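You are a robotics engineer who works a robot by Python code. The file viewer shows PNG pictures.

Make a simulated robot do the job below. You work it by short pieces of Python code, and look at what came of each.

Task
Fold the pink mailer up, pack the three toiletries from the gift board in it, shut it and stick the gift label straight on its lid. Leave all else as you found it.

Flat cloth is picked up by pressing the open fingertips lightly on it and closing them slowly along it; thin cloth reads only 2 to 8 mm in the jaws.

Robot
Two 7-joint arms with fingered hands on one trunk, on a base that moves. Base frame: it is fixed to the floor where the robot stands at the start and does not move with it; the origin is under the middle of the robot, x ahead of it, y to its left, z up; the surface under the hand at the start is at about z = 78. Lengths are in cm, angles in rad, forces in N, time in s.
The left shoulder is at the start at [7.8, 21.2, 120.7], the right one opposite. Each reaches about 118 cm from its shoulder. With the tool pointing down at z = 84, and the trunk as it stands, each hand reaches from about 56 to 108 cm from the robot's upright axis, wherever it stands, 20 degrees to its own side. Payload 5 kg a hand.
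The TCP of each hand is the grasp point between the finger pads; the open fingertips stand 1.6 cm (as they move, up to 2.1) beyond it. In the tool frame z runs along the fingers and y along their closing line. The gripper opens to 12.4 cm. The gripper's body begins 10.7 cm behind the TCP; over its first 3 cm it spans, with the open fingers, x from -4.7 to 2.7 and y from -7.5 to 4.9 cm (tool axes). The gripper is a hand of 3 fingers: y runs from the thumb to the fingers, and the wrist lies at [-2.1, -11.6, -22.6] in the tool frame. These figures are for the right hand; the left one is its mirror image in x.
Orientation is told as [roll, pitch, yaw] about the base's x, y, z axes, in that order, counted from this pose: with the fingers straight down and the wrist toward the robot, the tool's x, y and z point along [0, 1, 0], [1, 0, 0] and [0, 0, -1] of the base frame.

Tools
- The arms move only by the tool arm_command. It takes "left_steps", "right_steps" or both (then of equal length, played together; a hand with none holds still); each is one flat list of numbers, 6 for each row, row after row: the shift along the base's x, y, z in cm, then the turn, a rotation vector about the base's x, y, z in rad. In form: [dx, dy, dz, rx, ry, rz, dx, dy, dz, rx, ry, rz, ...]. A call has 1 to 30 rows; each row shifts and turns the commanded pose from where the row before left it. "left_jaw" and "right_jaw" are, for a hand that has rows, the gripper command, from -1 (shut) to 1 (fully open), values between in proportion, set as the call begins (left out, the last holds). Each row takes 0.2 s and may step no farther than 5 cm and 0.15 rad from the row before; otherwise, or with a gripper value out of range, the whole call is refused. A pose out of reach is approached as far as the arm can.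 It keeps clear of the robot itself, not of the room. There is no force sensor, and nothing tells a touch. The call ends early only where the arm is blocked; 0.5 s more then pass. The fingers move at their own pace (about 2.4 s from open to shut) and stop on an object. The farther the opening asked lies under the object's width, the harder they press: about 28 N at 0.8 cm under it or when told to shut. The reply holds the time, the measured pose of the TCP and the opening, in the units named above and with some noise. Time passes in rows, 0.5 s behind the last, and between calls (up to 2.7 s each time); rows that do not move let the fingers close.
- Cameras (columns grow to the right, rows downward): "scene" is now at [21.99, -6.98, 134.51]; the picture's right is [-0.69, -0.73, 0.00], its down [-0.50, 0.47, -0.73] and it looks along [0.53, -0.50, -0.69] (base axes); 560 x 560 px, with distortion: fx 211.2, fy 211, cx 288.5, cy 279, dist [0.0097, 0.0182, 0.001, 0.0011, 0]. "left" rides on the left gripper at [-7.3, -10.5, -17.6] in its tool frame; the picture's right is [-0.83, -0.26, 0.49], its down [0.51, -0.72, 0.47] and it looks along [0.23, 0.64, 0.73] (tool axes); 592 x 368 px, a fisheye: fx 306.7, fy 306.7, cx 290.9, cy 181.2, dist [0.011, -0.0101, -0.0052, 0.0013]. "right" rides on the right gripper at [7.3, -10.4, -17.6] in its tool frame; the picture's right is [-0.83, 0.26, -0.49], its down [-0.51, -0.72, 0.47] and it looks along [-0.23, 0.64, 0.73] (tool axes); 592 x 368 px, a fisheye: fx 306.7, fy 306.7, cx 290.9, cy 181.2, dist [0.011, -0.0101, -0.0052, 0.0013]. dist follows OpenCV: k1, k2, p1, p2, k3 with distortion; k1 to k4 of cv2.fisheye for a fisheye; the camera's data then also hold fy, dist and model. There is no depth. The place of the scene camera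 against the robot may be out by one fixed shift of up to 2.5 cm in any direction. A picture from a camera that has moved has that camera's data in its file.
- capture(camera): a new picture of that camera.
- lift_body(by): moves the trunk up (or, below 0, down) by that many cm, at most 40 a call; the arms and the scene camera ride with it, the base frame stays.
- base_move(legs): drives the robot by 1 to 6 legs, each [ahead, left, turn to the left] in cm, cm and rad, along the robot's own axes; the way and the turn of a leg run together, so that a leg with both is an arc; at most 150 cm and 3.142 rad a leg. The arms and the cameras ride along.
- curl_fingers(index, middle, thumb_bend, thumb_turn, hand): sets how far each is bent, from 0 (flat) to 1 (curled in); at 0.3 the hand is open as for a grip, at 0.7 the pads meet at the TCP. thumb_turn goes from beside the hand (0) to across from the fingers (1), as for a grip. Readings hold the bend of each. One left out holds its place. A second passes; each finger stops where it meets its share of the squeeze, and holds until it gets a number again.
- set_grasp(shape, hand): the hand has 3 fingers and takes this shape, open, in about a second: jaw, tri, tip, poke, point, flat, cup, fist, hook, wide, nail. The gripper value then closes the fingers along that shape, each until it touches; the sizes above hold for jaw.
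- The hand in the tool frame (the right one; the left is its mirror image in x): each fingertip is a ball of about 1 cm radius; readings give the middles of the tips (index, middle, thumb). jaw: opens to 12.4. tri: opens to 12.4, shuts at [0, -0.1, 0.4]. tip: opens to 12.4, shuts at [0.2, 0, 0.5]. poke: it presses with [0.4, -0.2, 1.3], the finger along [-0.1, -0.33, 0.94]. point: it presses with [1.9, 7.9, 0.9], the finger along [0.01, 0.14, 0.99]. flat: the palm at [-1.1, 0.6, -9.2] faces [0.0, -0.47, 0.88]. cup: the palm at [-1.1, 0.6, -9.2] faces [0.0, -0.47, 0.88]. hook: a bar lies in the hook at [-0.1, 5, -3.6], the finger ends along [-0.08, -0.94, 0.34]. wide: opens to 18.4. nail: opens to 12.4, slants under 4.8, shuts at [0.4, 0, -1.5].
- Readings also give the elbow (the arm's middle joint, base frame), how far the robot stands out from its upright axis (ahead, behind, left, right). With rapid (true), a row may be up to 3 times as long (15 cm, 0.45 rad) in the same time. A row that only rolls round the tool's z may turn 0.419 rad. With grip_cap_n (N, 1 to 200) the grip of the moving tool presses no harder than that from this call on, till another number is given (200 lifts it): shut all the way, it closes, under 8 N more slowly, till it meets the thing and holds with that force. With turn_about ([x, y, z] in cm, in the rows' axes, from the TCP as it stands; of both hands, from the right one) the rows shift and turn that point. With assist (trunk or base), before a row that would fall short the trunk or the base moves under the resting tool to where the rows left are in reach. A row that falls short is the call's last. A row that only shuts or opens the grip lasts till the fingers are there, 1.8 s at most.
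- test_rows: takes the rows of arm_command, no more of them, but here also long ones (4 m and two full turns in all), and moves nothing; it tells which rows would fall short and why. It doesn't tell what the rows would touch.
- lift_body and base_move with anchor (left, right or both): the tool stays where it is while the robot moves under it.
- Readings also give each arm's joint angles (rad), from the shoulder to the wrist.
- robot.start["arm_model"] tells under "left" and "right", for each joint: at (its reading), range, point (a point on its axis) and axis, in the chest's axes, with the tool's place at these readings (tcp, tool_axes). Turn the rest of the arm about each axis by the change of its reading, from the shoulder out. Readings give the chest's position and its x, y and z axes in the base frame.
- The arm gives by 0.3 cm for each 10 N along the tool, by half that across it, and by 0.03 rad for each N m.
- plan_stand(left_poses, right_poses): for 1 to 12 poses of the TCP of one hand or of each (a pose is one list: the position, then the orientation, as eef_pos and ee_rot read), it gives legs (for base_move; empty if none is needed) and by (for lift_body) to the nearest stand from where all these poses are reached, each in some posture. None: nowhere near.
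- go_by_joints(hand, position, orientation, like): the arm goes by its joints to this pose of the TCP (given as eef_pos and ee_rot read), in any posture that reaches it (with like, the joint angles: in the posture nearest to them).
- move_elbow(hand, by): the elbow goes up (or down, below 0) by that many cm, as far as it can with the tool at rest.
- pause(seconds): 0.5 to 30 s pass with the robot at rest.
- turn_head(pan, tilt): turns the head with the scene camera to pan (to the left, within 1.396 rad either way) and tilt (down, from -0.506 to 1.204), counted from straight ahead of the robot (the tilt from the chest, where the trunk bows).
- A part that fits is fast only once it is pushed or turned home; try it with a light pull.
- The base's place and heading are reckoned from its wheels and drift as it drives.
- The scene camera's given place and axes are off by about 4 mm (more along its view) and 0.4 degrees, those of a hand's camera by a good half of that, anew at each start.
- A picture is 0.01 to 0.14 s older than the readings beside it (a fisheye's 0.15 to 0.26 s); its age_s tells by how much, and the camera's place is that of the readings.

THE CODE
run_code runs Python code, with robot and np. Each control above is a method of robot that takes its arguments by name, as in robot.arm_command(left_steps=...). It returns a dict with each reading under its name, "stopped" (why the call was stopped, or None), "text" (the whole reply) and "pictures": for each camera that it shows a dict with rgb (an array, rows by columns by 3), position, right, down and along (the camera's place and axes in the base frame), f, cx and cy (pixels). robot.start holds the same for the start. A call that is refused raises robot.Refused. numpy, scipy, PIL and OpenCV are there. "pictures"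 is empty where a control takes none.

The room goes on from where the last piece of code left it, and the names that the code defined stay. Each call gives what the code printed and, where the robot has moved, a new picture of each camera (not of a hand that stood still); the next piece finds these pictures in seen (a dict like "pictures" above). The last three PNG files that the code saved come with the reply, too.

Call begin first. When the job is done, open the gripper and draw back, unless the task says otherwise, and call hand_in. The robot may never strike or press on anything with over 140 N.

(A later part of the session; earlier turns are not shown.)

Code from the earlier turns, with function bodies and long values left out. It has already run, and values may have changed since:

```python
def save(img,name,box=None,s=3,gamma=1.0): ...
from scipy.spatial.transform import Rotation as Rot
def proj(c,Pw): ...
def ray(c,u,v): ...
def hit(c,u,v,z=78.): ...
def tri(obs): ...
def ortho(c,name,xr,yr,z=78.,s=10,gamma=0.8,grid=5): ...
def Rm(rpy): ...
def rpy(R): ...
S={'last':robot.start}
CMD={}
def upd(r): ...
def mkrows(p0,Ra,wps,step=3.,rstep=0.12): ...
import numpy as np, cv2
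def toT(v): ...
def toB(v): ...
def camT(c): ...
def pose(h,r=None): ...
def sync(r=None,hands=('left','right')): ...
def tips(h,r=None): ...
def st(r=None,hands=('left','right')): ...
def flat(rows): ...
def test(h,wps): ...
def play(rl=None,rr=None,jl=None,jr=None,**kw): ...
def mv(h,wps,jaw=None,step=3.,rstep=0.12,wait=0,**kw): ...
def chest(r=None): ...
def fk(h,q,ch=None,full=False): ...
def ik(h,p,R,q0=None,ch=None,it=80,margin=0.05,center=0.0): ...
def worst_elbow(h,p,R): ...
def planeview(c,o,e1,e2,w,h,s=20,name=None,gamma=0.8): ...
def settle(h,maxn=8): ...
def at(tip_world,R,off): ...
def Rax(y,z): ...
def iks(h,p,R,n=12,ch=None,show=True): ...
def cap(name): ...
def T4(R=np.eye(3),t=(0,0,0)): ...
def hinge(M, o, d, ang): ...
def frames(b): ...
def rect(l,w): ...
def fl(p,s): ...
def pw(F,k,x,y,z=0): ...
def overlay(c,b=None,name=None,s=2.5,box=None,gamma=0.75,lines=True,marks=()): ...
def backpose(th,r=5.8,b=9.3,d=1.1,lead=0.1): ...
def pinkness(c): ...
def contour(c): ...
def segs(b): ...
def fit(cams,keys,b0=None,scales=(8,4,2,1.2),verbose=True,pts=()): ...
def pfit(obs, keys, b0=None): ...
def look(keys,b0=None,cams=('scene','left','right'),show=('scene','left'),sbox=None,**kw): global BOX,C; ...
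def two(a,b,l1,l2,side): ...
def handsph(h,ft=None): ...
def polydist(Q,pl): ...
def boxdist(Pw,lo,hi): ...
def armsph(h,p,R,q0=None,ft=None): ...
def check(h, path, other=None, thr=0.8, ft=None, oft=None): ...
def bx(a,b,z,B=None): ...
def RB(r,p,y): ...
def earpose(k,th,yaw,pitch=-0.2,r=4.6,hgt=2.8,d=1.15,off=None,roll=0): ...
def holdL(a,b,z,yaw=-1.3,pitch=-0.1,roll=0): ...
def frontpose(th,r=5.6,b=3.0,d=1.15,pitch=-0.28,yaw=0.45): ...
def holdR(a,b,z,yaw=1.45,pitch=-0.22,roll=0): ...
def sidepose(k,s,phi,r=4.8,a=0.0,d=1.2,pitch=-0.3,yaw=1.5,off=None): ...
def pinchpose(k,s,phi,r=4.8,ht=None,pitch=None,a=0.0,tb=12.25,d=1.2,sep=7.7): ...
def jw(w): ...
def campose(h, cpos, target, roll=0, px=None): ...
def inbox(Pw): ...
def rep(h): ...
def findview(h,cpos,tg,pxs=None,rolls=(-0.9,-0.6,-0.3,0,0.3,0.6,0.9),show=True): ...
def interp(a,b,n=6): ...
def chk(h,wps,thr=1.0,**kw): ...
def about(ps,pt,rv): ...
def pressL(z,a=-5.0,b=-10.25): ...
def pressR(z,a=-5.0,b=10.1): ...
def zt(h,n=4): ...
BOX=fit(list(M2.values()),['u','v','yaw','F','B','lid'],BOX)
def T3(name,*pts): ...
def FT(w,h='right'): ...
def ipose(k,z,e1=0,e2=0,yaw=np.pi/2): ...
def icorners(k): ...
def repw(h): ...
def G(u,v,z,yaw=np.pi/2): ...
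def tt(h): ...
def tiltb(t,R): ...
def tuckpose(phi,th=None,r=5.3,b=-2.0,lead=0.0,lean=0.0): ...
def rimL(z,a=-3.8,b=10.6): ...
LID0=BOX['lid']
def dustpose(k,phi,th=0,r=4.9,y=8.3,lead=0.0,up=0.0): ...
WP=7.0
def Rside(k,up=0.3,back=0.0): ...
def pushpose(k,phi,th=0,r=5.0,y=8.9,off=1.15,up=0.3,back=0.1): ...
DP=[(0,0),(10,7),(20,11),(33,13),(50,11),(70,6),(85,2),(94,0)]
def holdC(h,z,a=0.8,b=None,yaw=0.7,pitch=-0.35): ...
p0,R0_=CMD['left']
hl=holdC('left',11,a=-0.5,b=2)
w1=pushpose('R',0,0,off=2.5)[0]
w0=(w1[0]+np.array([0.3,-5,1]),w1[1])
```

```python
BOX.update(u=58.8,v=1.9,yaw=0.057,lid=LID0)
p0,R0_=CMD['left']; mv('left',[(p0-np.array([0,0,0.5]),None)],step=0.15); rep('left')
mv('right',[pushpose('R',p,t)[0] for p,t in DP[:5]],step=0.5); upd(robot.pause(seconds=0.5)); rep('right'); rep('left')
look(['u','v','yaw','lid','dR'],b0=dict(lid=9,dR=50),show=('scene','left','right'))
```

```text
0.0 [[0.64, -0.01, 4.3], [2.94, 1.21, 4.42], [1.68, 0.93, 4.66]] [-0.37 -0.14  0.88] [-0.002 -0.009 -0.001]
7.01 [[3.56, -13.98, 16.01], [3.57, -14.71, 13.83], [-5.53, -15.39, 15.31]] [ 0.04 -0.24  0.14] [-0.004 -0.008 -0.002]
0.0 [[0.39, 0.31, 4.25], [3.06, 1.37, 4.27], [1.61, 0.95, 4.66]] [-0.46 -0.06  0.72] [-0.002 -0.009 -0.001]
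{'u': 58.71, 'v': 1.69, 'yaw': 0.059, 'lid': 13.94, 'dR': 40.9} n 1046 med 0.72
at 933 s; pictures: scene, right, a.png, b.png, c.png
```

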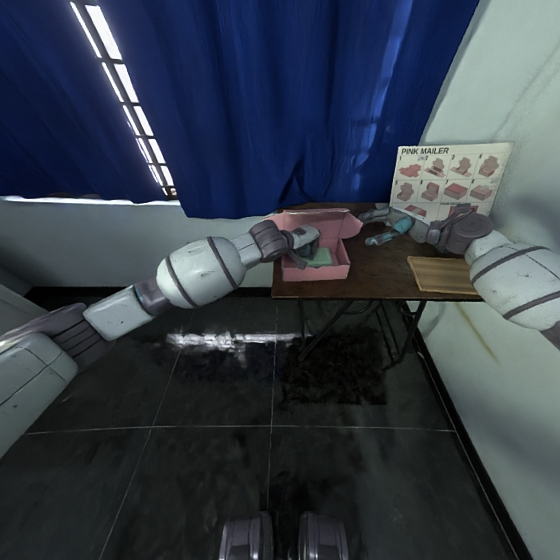

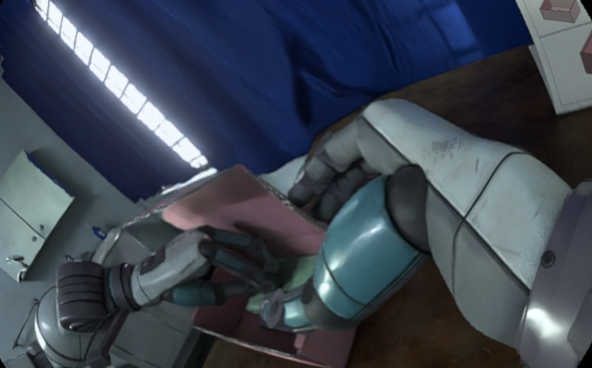

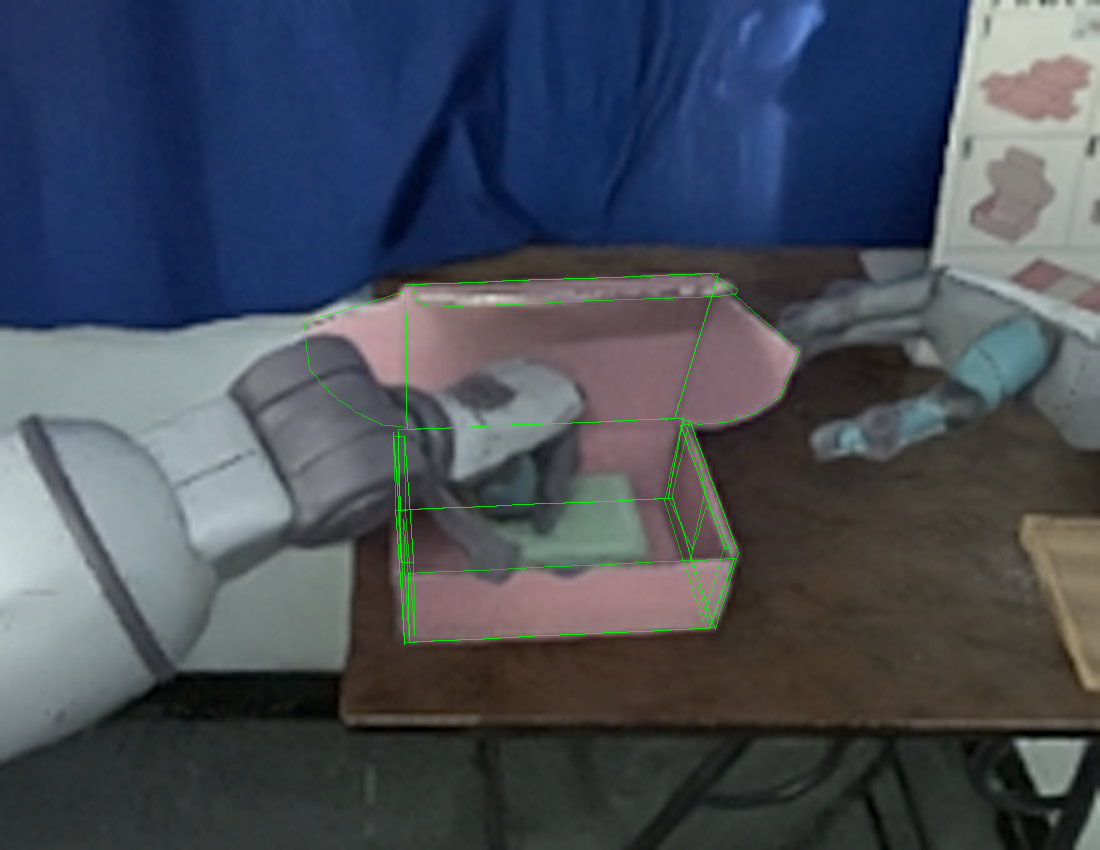

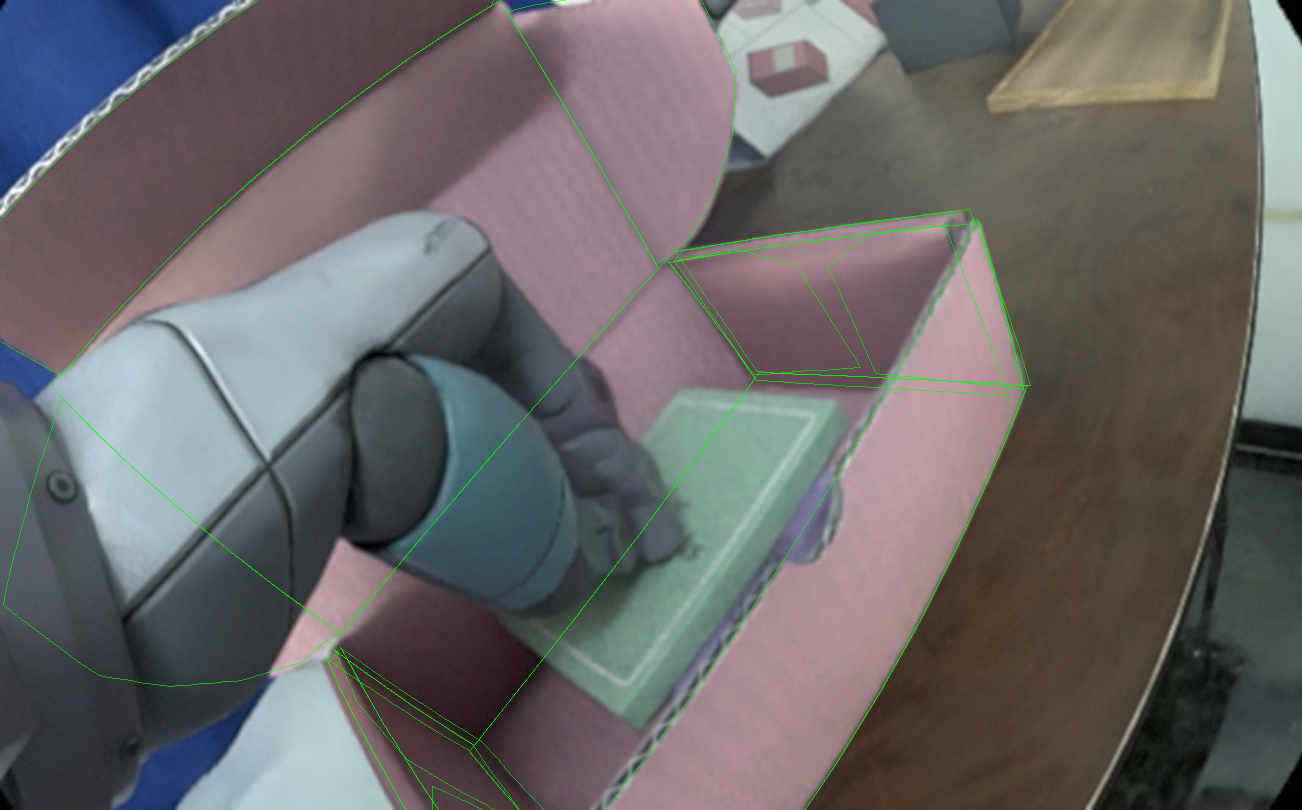

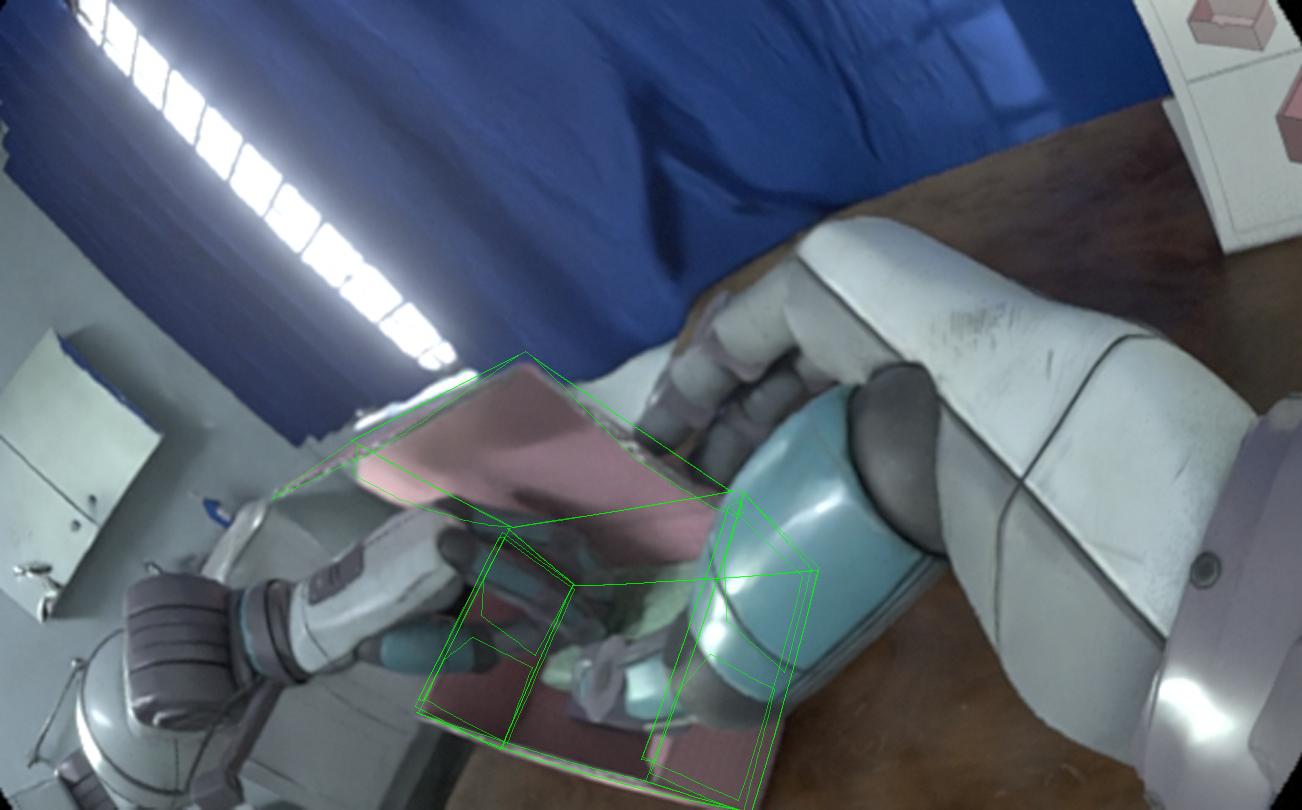

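```python
BOX.update(u=58.8,v=1.9,yaw=0.057,lid=LID0)
mv('right',[pushpose('R',p,t)[0] for p,t in [(62,8),(72,5),(85,2)]],step=0.4); upd(robot.pause(seconds=0.5)); rep('right'); rep('left')
look(['u','v','yaw','lid','dR'],b0=dict(lid=1,dR=82),show=())
BOX.update(u=58.8,v=1.9,yaw=0.057,lid=LID0)
mv('right',[pushpose('R',94,0)[0]],step=0.3); upd(robot.pause(seconds=0.5)); rep('right'); rep('left')
look(['u','v','yaw','lid','dR'],b0=dict(lid=-1,dR=92),show=('scene','left','right'))
```

```text
6.9 [[3.06, -11.57, 16.57], [3.08, -12.18, 14.31], [-6.01, -12.85, 15.8]] [-0.06 -0.22 -0.  ] [-0.005 -0.006 -0.003]
0.0 [[0.4, 0.48, 4.24], [3.2, 1.27, 4.27], [1.81, 1.07, 4.73]] [-0.42 -0.13  0.73] [-0.004 -0.011  0.   ]
{'u': 58.73, 'v': 1.65, 'yaw': 0.059, 'lid': 8.27, 'dR': 83.94} n 1230 med 0.67
6.9 [[3.35, -10.79, 16.93], [3.38, -11.41, 14.67], [-5.72, -12.09, 16.15]] [ 0.1  -0.23  0.19] [-0.008 -0.008 -0.001]
0.0 [[0.01, 0.4, 4.33], [3.11, 1.27, 4.34], [1.82, 0.79, 4.79]] [-0.34 -0.04  0.75] [-0.001 -0.011  0.003]
{'u': 58.75, 'v': 1.64, 'yaw': 0.064, 'lid': 5.9, 'dR': 99.58} n 1167 med 0.76
at 941 s; pictures: scene, right, a.png, b.png, c.png
```

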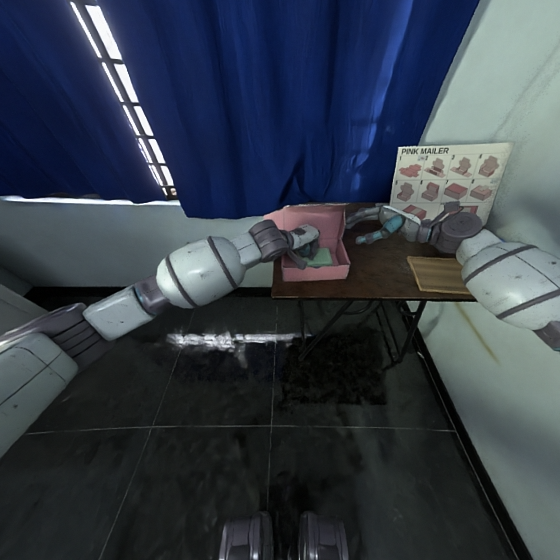

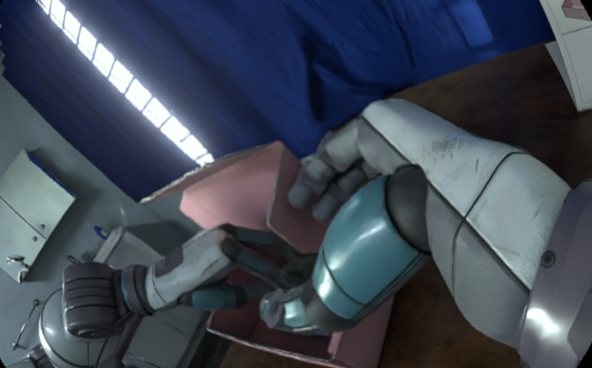

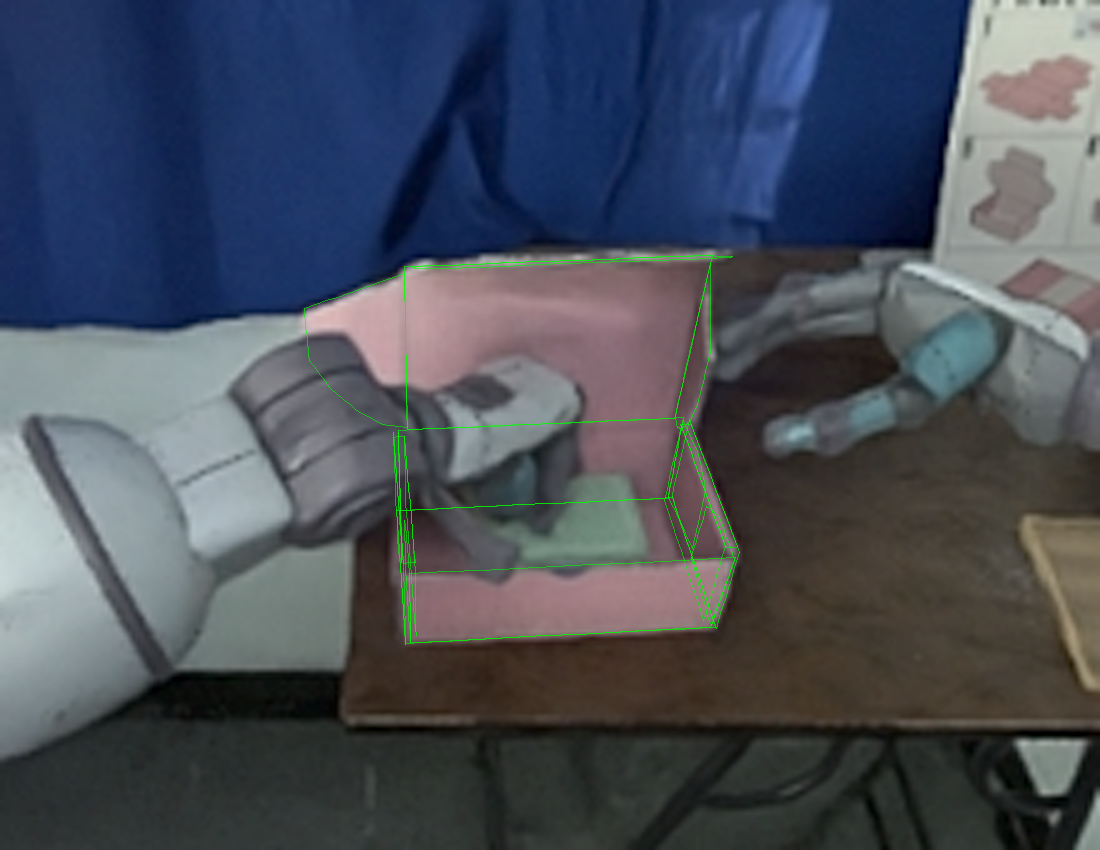

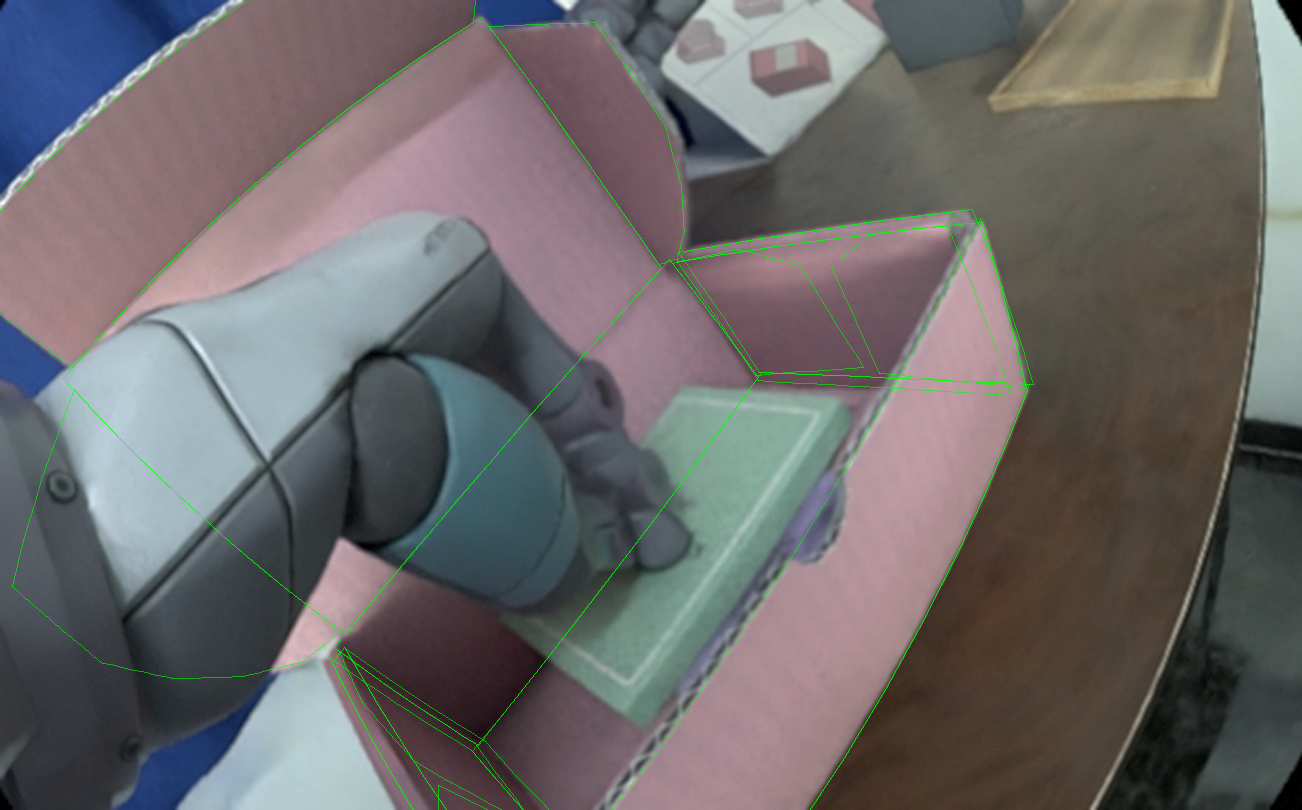

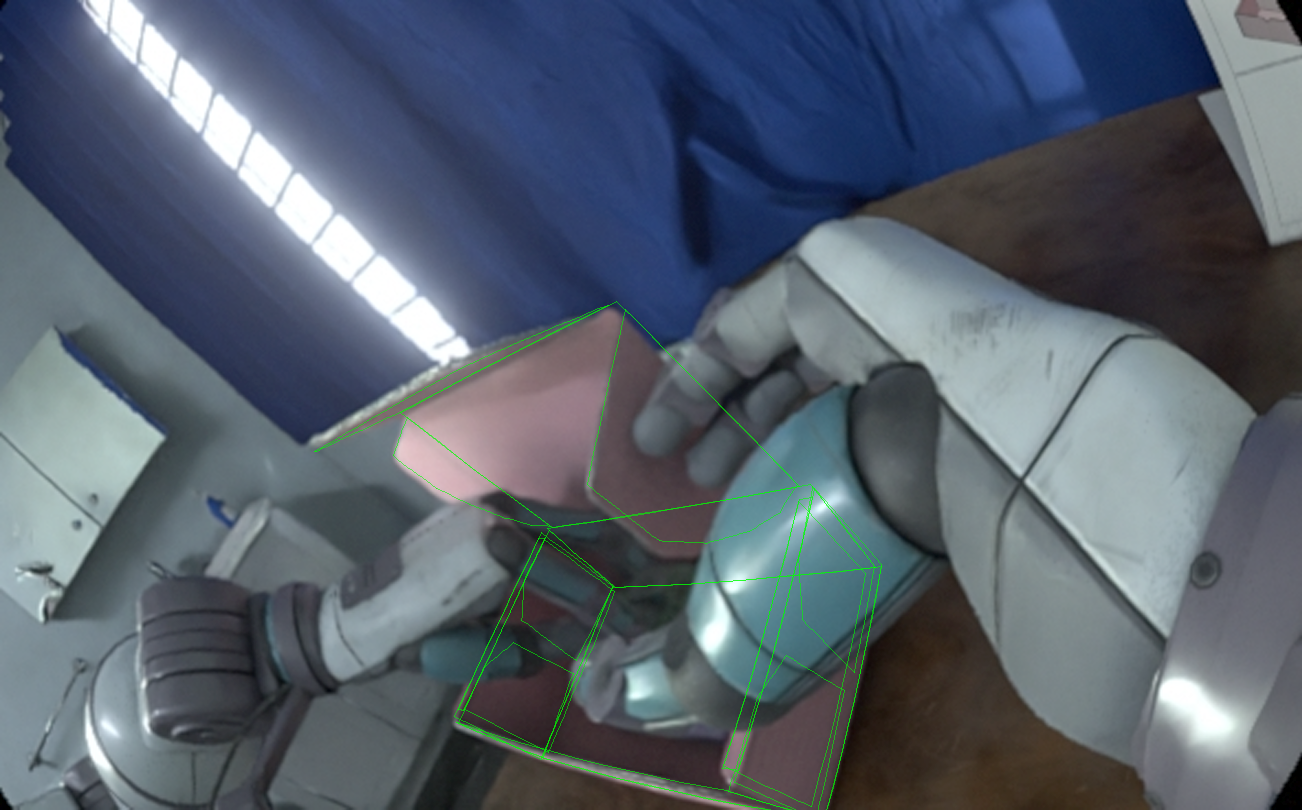

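```python
BOX.update(u=58.75,v=1.75,yaw=0.06,lid=LID0,dR=65)
p0,R0_=CMD['right']; Mb=frames(BOX)['base'][:3,:3]
mv('right',[(p0+Mb@np.array([0.6,-2,0]),None),(p0+Mb@np.array([1.2,-5,0]),None),(p0+Mb@np.array([-3,-10,3]),None)],step=0.8)
p0,R0_=CMD['left']
mv('left',[(p0+np.array([0,0,1.5]),None)],step=0.3)
pth=[holdC('left',7,a=-1,b=2),holdC('left',12,a=-4,b=4),(bx(-6,18,16),RB(0,-0.4,-1.0))]
chk('left',pth,thr=2.0)
mv('left',pth,step=2); upd(robot.pause(seconds=0.7))
look(['u','v','yaw','lid','dR','tuck'],show=('scene','left','right'))
```

```text
clear:  | q [ 1.51  0.97 -1.1   2.03  1.25 -0.65  0.04]
{'u': 58.84, 'v': 1.73, 'yaw': 0.053, 'lid': 6.49, 'dR': 68.47, 'tuck': 54.8} n 1035 med 0.6
at 954 s; pictures: scene, right, left, a.png, b.png, c.png
```

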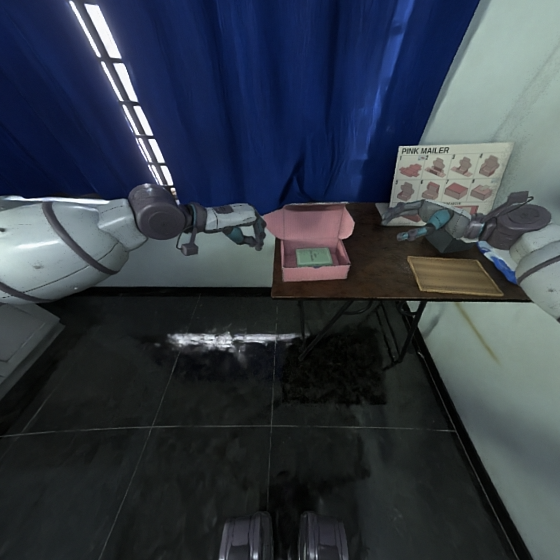

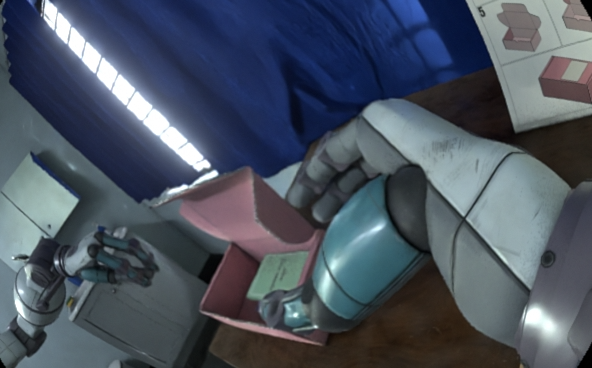

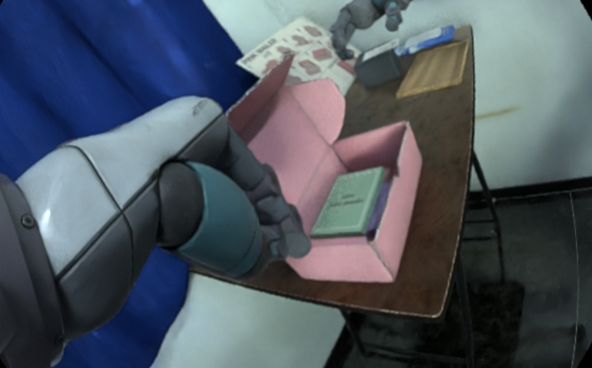

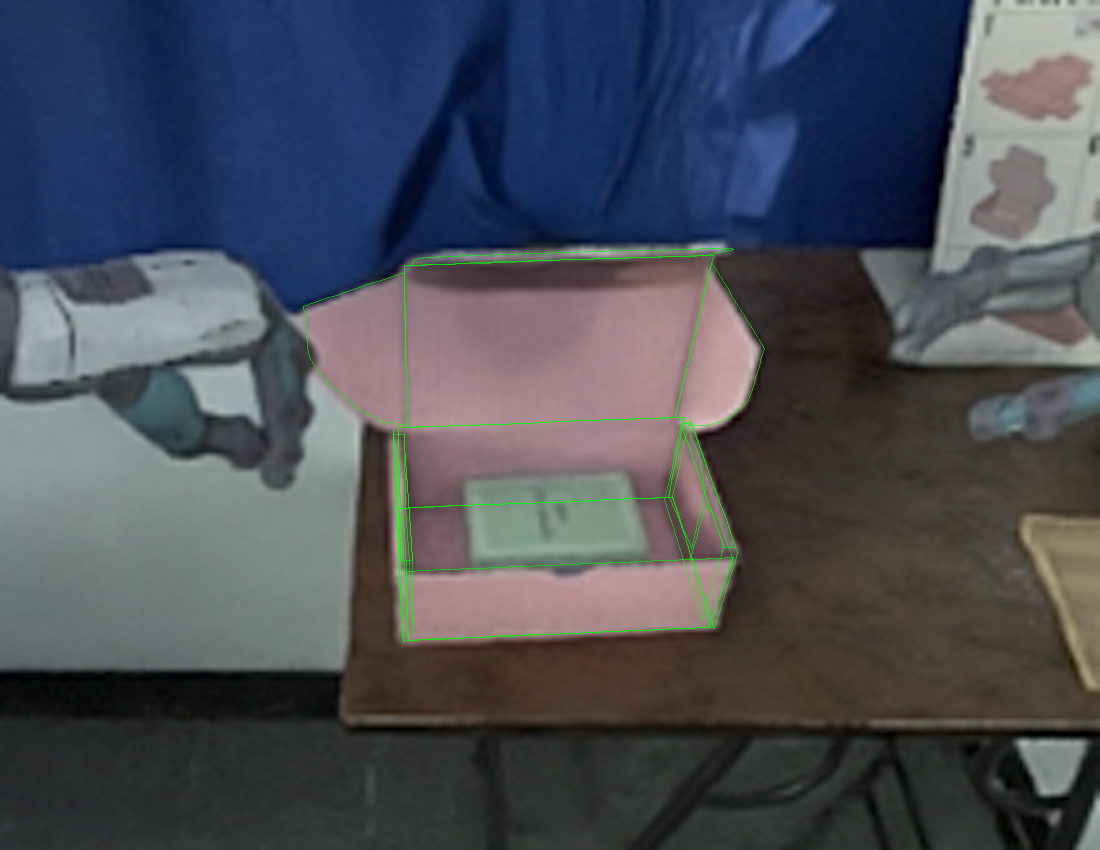

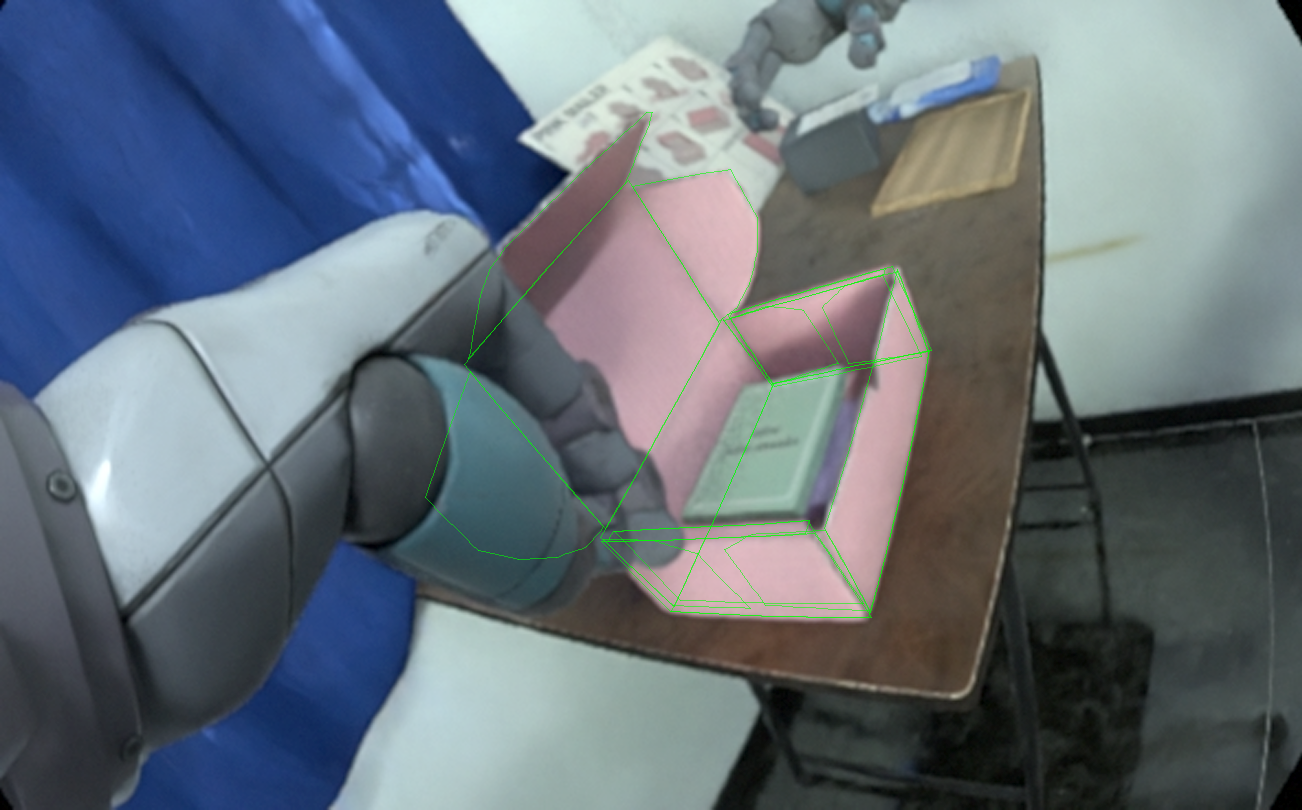

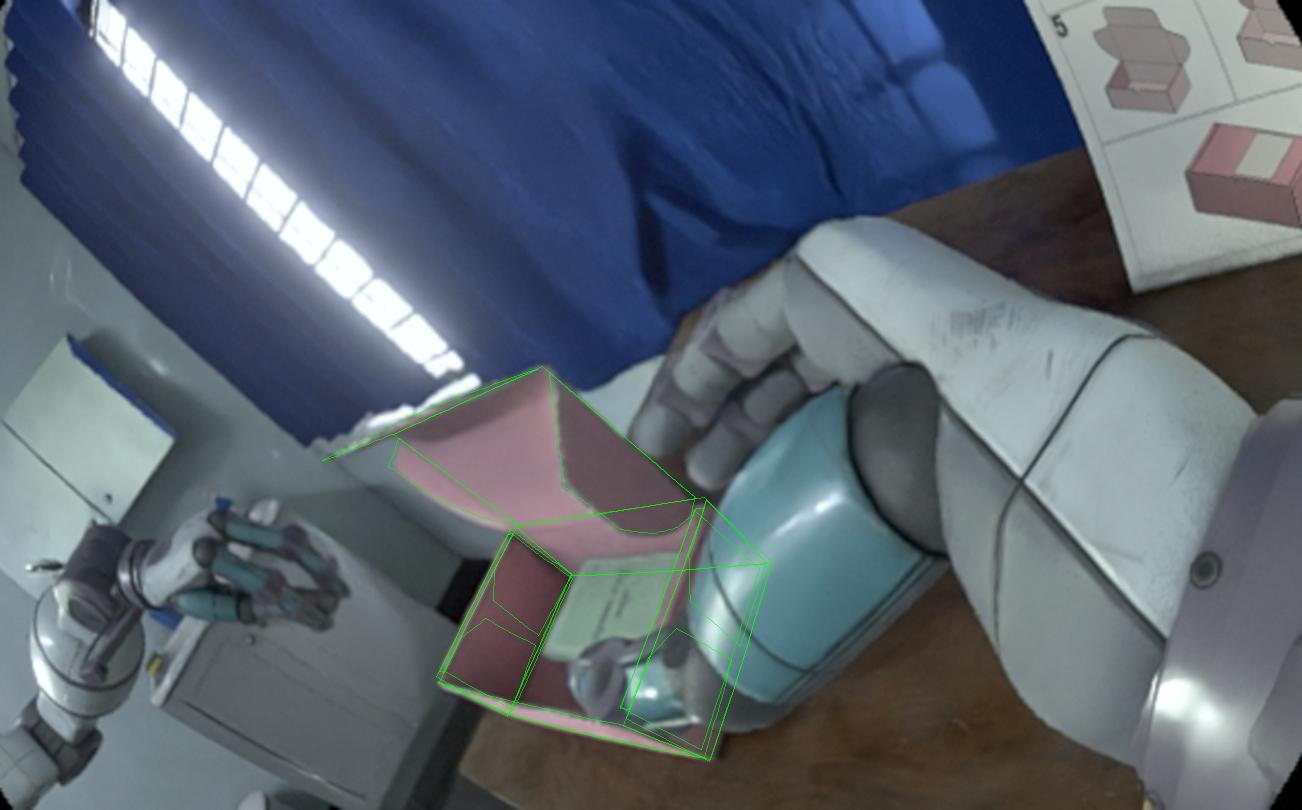

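```python
BOX.update(u=58.82,v=1.78,yaw=0.056,lid=6.0,tuck=56,dR=67); LID0=6.0
hr=holdC('right',4.3,a=-0.2,yaw=0.6,pitch=-0.42)
for th in (0,10,14): check('right',[(hr,dict(BOX,lid=LID0+th))],thr=2.5,ft=FT(0.3))
DPL=[(0,0),(10,5),(20,8),(33,10),(50,9),(62,7),(72,5),(85,2),(92,0)]
def pushL(p,t,off=1.15): return pushpose('L',p,t,r=4.5,y=8.9,off=off,up=0.6,back=0.1)
for p,t in DPL[::2]:
    w,bb=pushL(p,t); print(p,inbox(w[0])); check('left',[(w,bb)],thr=1.5,ft=FT(WP,'left'),other=hr,oft=FT(0.3))
pr=[(bx(-7,-14,17),hr[1]),holdC('right',12,a=-4,b=-3,yaw=0.6,pitch=-0.42),holdC('right',7,a=-1,yaw=0.6,pitch=-0.42),holdC('right',5.3,a=-0.2,yaw=0.6,pitch=-0.42)]
chk('right',pr,thr=2.0,ft=FT(0.3))
w1=pushL(0,0,off=2.6)[0]; w0=(w1[0]+np.array([0.0,5,2]),w1[1])
chk('left',[(bx(-3,24,19),w0[1]),w0,w1],thr=2.0,ft=FT(WP,'left'))
```

```text
clear: thb/F 2.3@0 | q [ 1.18  0.8  -0.84  1.85  0.83 -0.66  0.2 ]
  clear: mid/lid 2.1@0, thb/F 2.3@0, palm/lid 2.3@0, palm/tuck 2.5@0 | q [ 1.18  0.8  -0.84  1.85  0.83 -0.66  0.2 ]
  clear: mid/lid 1.3@0, palm/lid 1.6@0, palm/tuck 1.9@0, mid/tuck 2.1@0, thb/F 2.3@0 | q [ 1.18  0.8  -0.84  1.85  0.83 -0.66  0.2 ]
0 [ 3.71 15.56 15.78]
  clear: idxtip/dL 0.1@0, midtip/dL 0.1@0, idx/dL 0.3@0, mid/dL 0.6@0 | q [ 1.4   0.81 -0.96  1.73  1.32 -0.62  0.97]
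20 [ 0.87 15.68 15.53]
  clear: idxtip/dL 0.0@0, midtip/dL 0.3@0, idx/dL 0.7@0, mid/dL 1.2@0 | q [ 1.36  0.85 -0.95  1.81  1.26 -0.61  1.04]
50 [-1.49 14.84 15.07]
  clear: idxtip/dL 0.1@0, midtip/dL 0.9@0, idx/dL 1.0@0 | q [ 1.32  0.86 -0.93  1.88  1.19 -0.62  1.11]
72 [-2.11 13.55 15.2 ]
  clear: idxtip/dL 0.1@0, idx/dL 1.1@0, midtip/dL 1.3@0 | q [ 1.31  0.84 -0.92  1.89  1.14 -0.64  1.15]
92 [-1.98 12.06 15.58]
  clear: idxtip/dL 0.0@0, idx/dL 1.0@0, midtip/dL 1.4@0 | q [ 1.32  0.81 -0.92  1.89  1.1  -0.66  1.18]
  clear: mid/tuck 1.0@13, palm/tuck 1.1@13 | q [ 1.16  0.77 -0.78  1.86  0.84 -0.71  0.17]
  clear: idxtip/dL 1.5@17, midtip/dL 1.6@17, idx/dL 1.8@17 | q [ 1.45  0.8  -1.01  1.69  1.37 -0.6   0.94]
at 954 s; pictures: none, as the robot has not moved
```

```python
pr[1]=holdC('right',11.5,a=-4.8,b=-3,yaw=0.6,pitch=-0.42)
mv('right',pr[:1],jaw=-1,step=2.5); settle('right'); mv('right',pr[1:],step=1.5); rep('right')
for z in (4.2,3.7,3.3,3.0,2.7):
    mv('right',[holdC('right',z,a=-0.2,yaw=0.6,pitch=-0.42)],step=0.25); rep('right')
    if pose('right')[0][2]-CMD['right'][0][2]>0.65: break
mv('left',[(bx(-3,24,19),w0[1])],jaw=jw(WP),step=2.5); settle('left')
mv('left',[w0],step=2.5); mv('left',[w1],step=1.2); upd(robot.pause(seconds=0.5)); rep('left')
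look(['u','v','yaw','lid'],show=())
BOX.update(u=58.82,v=1.78,yaw=0.056,lid=6.0)
mv('left',[pushL(p,t)[0] for p,t in DPL[:5]],step=0.5); upd(robot.pause(seconds=0.5)); rep('left'); rep('right')
look(['u','v','yaw','lid','dL'],b0=dict(lid=17,dL=45),show=('scene','left','right'))
```

```text
0.0 [[0.62, -0.33, 5.97], [1.46, -2.28, 6.05], [0.09, -1.61, 5.83]] [-0.06 -0.19  0.14] [-0.001  0.002 -0.001]
0.0 [[0.7, -0.12, 4.76], [1.54, -2.07, 4.84], [0.17, -1.4, 4.62]] [0.   0.03 0.03] [-0.002  0.001 -0.001]
0.0 [[0.61, -0.21, 4.51], [1.44, -2.16, 4.59], [0.07, -1.49, 4.37]] [-0.08 -0.07  0.28] [-0.001  0.    -0.004]
0.0 [[0.67, -0.25, 4.53], [1.45, -2.2, 4.54], [0.21, -1.53, 4.34]] [-0.07 -0.11  0.63] [-0.001 -0.005 -0.002]
0.0 [[0.71, -0.24, 4.56], [1.49, -2.19, 4.57], [0.25, -1.53, 4.37]] [-0.04 -0.1   0.96] [ 0.    -0.006 -0.002]
6.83 [[9.2, 14.25, 16.34], [9.4, 15.57, 14.5], [0.27, 15.7, 15.65]] [-0.24 -0.    0.18] [0.002 0.003 0.002]
{'u': 58.52, 'v': 1.71, 'yaw': 0.069, 'lid': 2.74} n 1122 med 1.11
7.15 [[2.45, 13.37, 15.71], [2.61, 14.79, 13.83], [-6.43, 14.78, 15.04]] [-0.33 -0.14  0.2 ] [0.002 0.003 0.005]
0.0 [[0.72, -0.07, 4.6], [1.54, -2.15, 4.57], [0.3, -1.46, 4.37]] [-0.09 -0.07  0.93] [-0.001 -0.005 -0.002]
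{'u': 58.56, 'v': 1.61, 'yaw': 0.062, 'lid': 17.23, 'dL': 43.93} n 1186 med 1.08
at 980 s; pictures: scene, right, left, a.png, b.png, c.png
```

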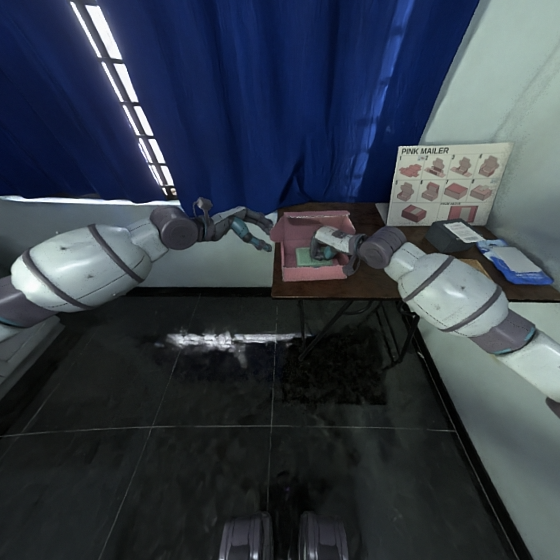

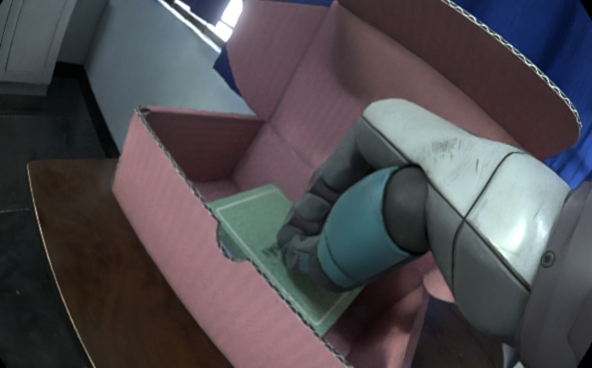

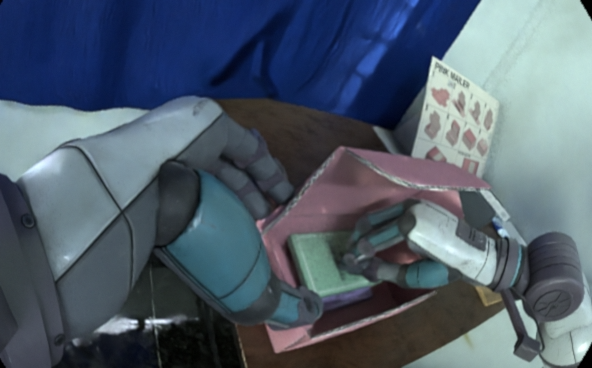

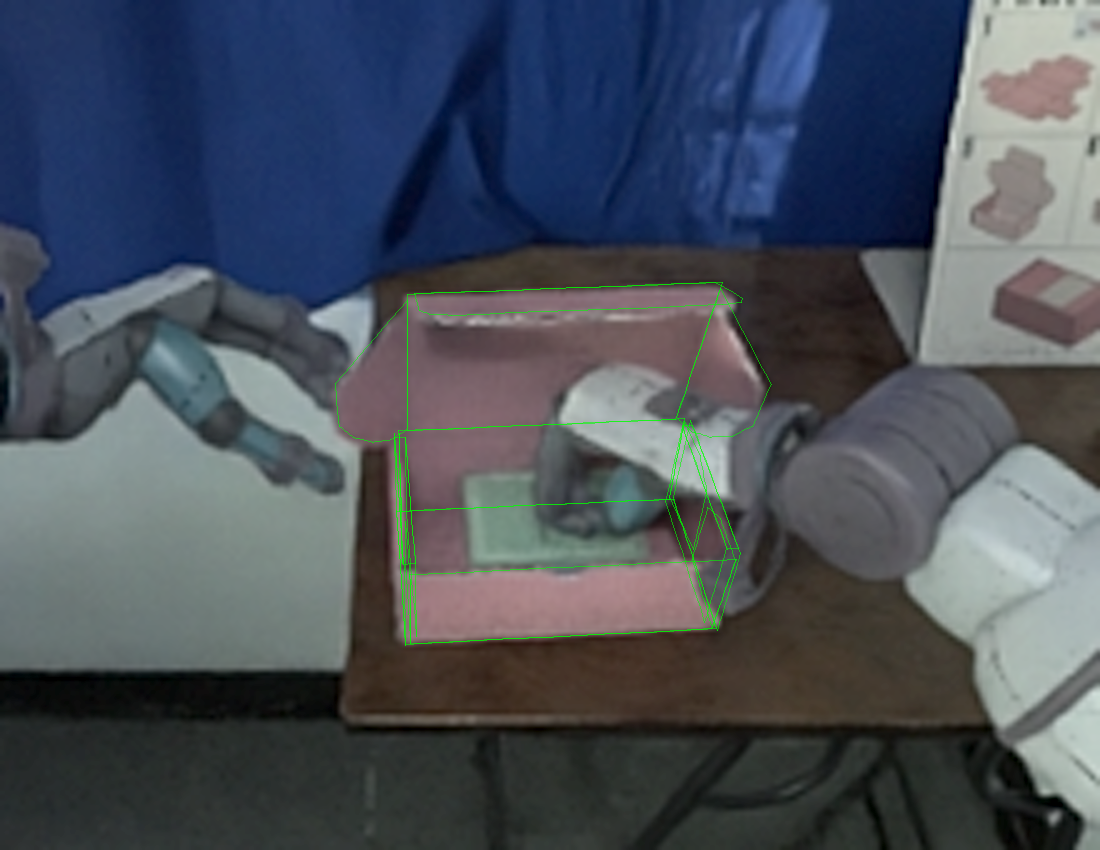

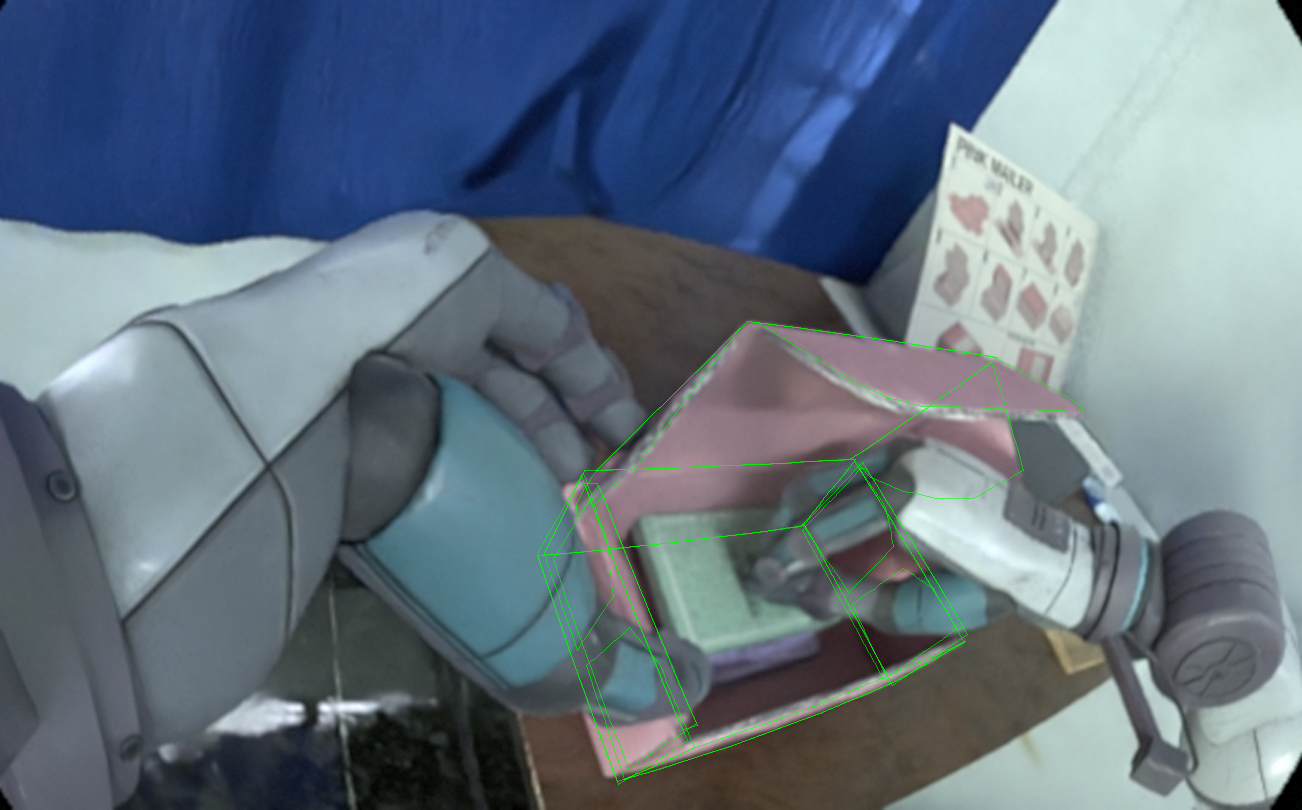

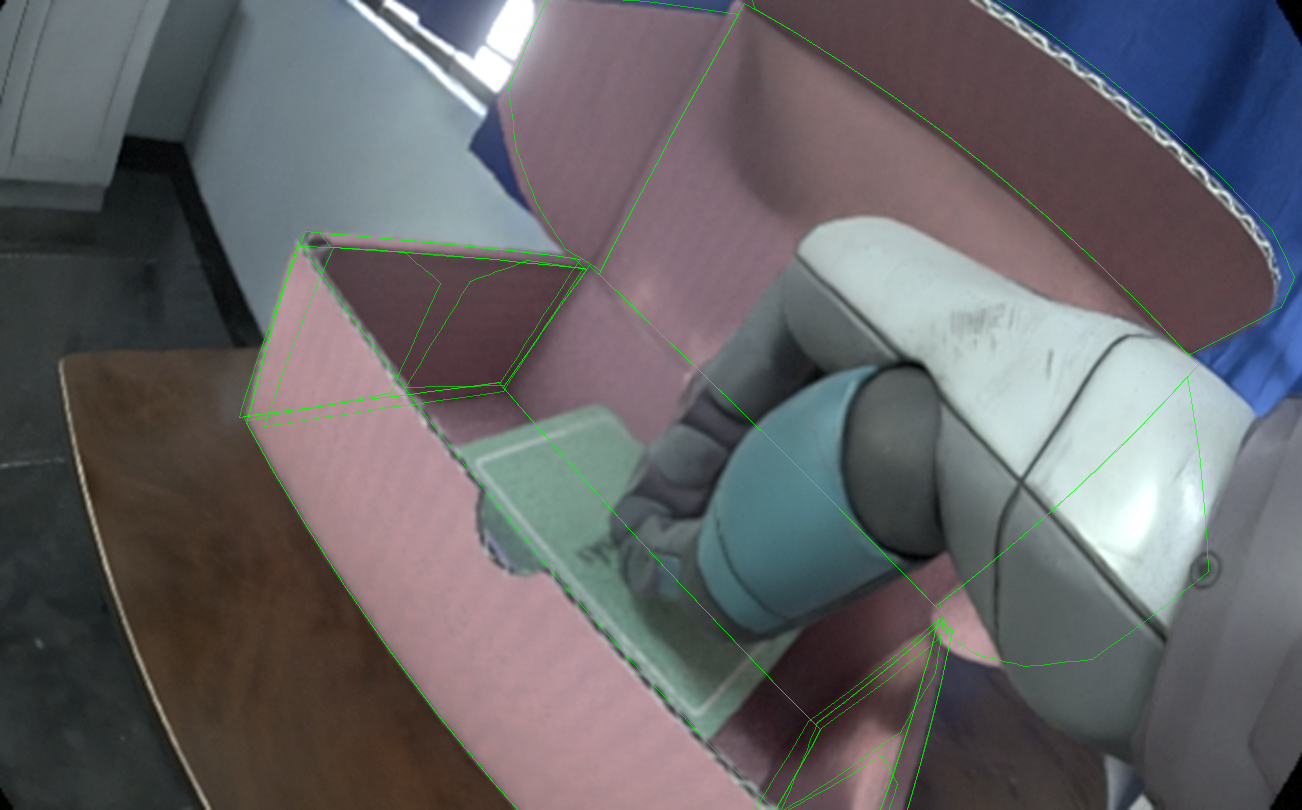

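```python
BOX.update(u=58.82,v=1.78,yaw=0.056,lid=6.0)
mv('left',[pushL(p,t)[0] for p,t in [(62,6),(72,3),(82,0)]],step=0.4); upd(robot.pause(seconds=0.5)); rep('left'); rep('right')
look(['u','v','yaw','lid','dL'],b0=dict(lid=10,dL=85),show=('scene','left','right'))
```

```text
7.17 [[1.97, 11.41, 16.02], [2.12, 12.83, 14.13], [-6.91, 12.83, 15.37]] [-0.56 -0.1  -0.  ] [0.001 0.006 0.003]
0.0 [[0.73, -0.07, 4.6], [1.54, -2.15, 4.57], [0.31, -1.45, 4.37]] [-0.08 -0.07  0.93] [-0.001 -0.005 -0.002]
{'u': 58.57, 'v': 1.73, 'yaw': 0.054, 'lid': 11.54, 'dL': 84.41} n 1336 med 1.1
at 982 s; pictures: scene, left, a.png, b.png, c.png
```

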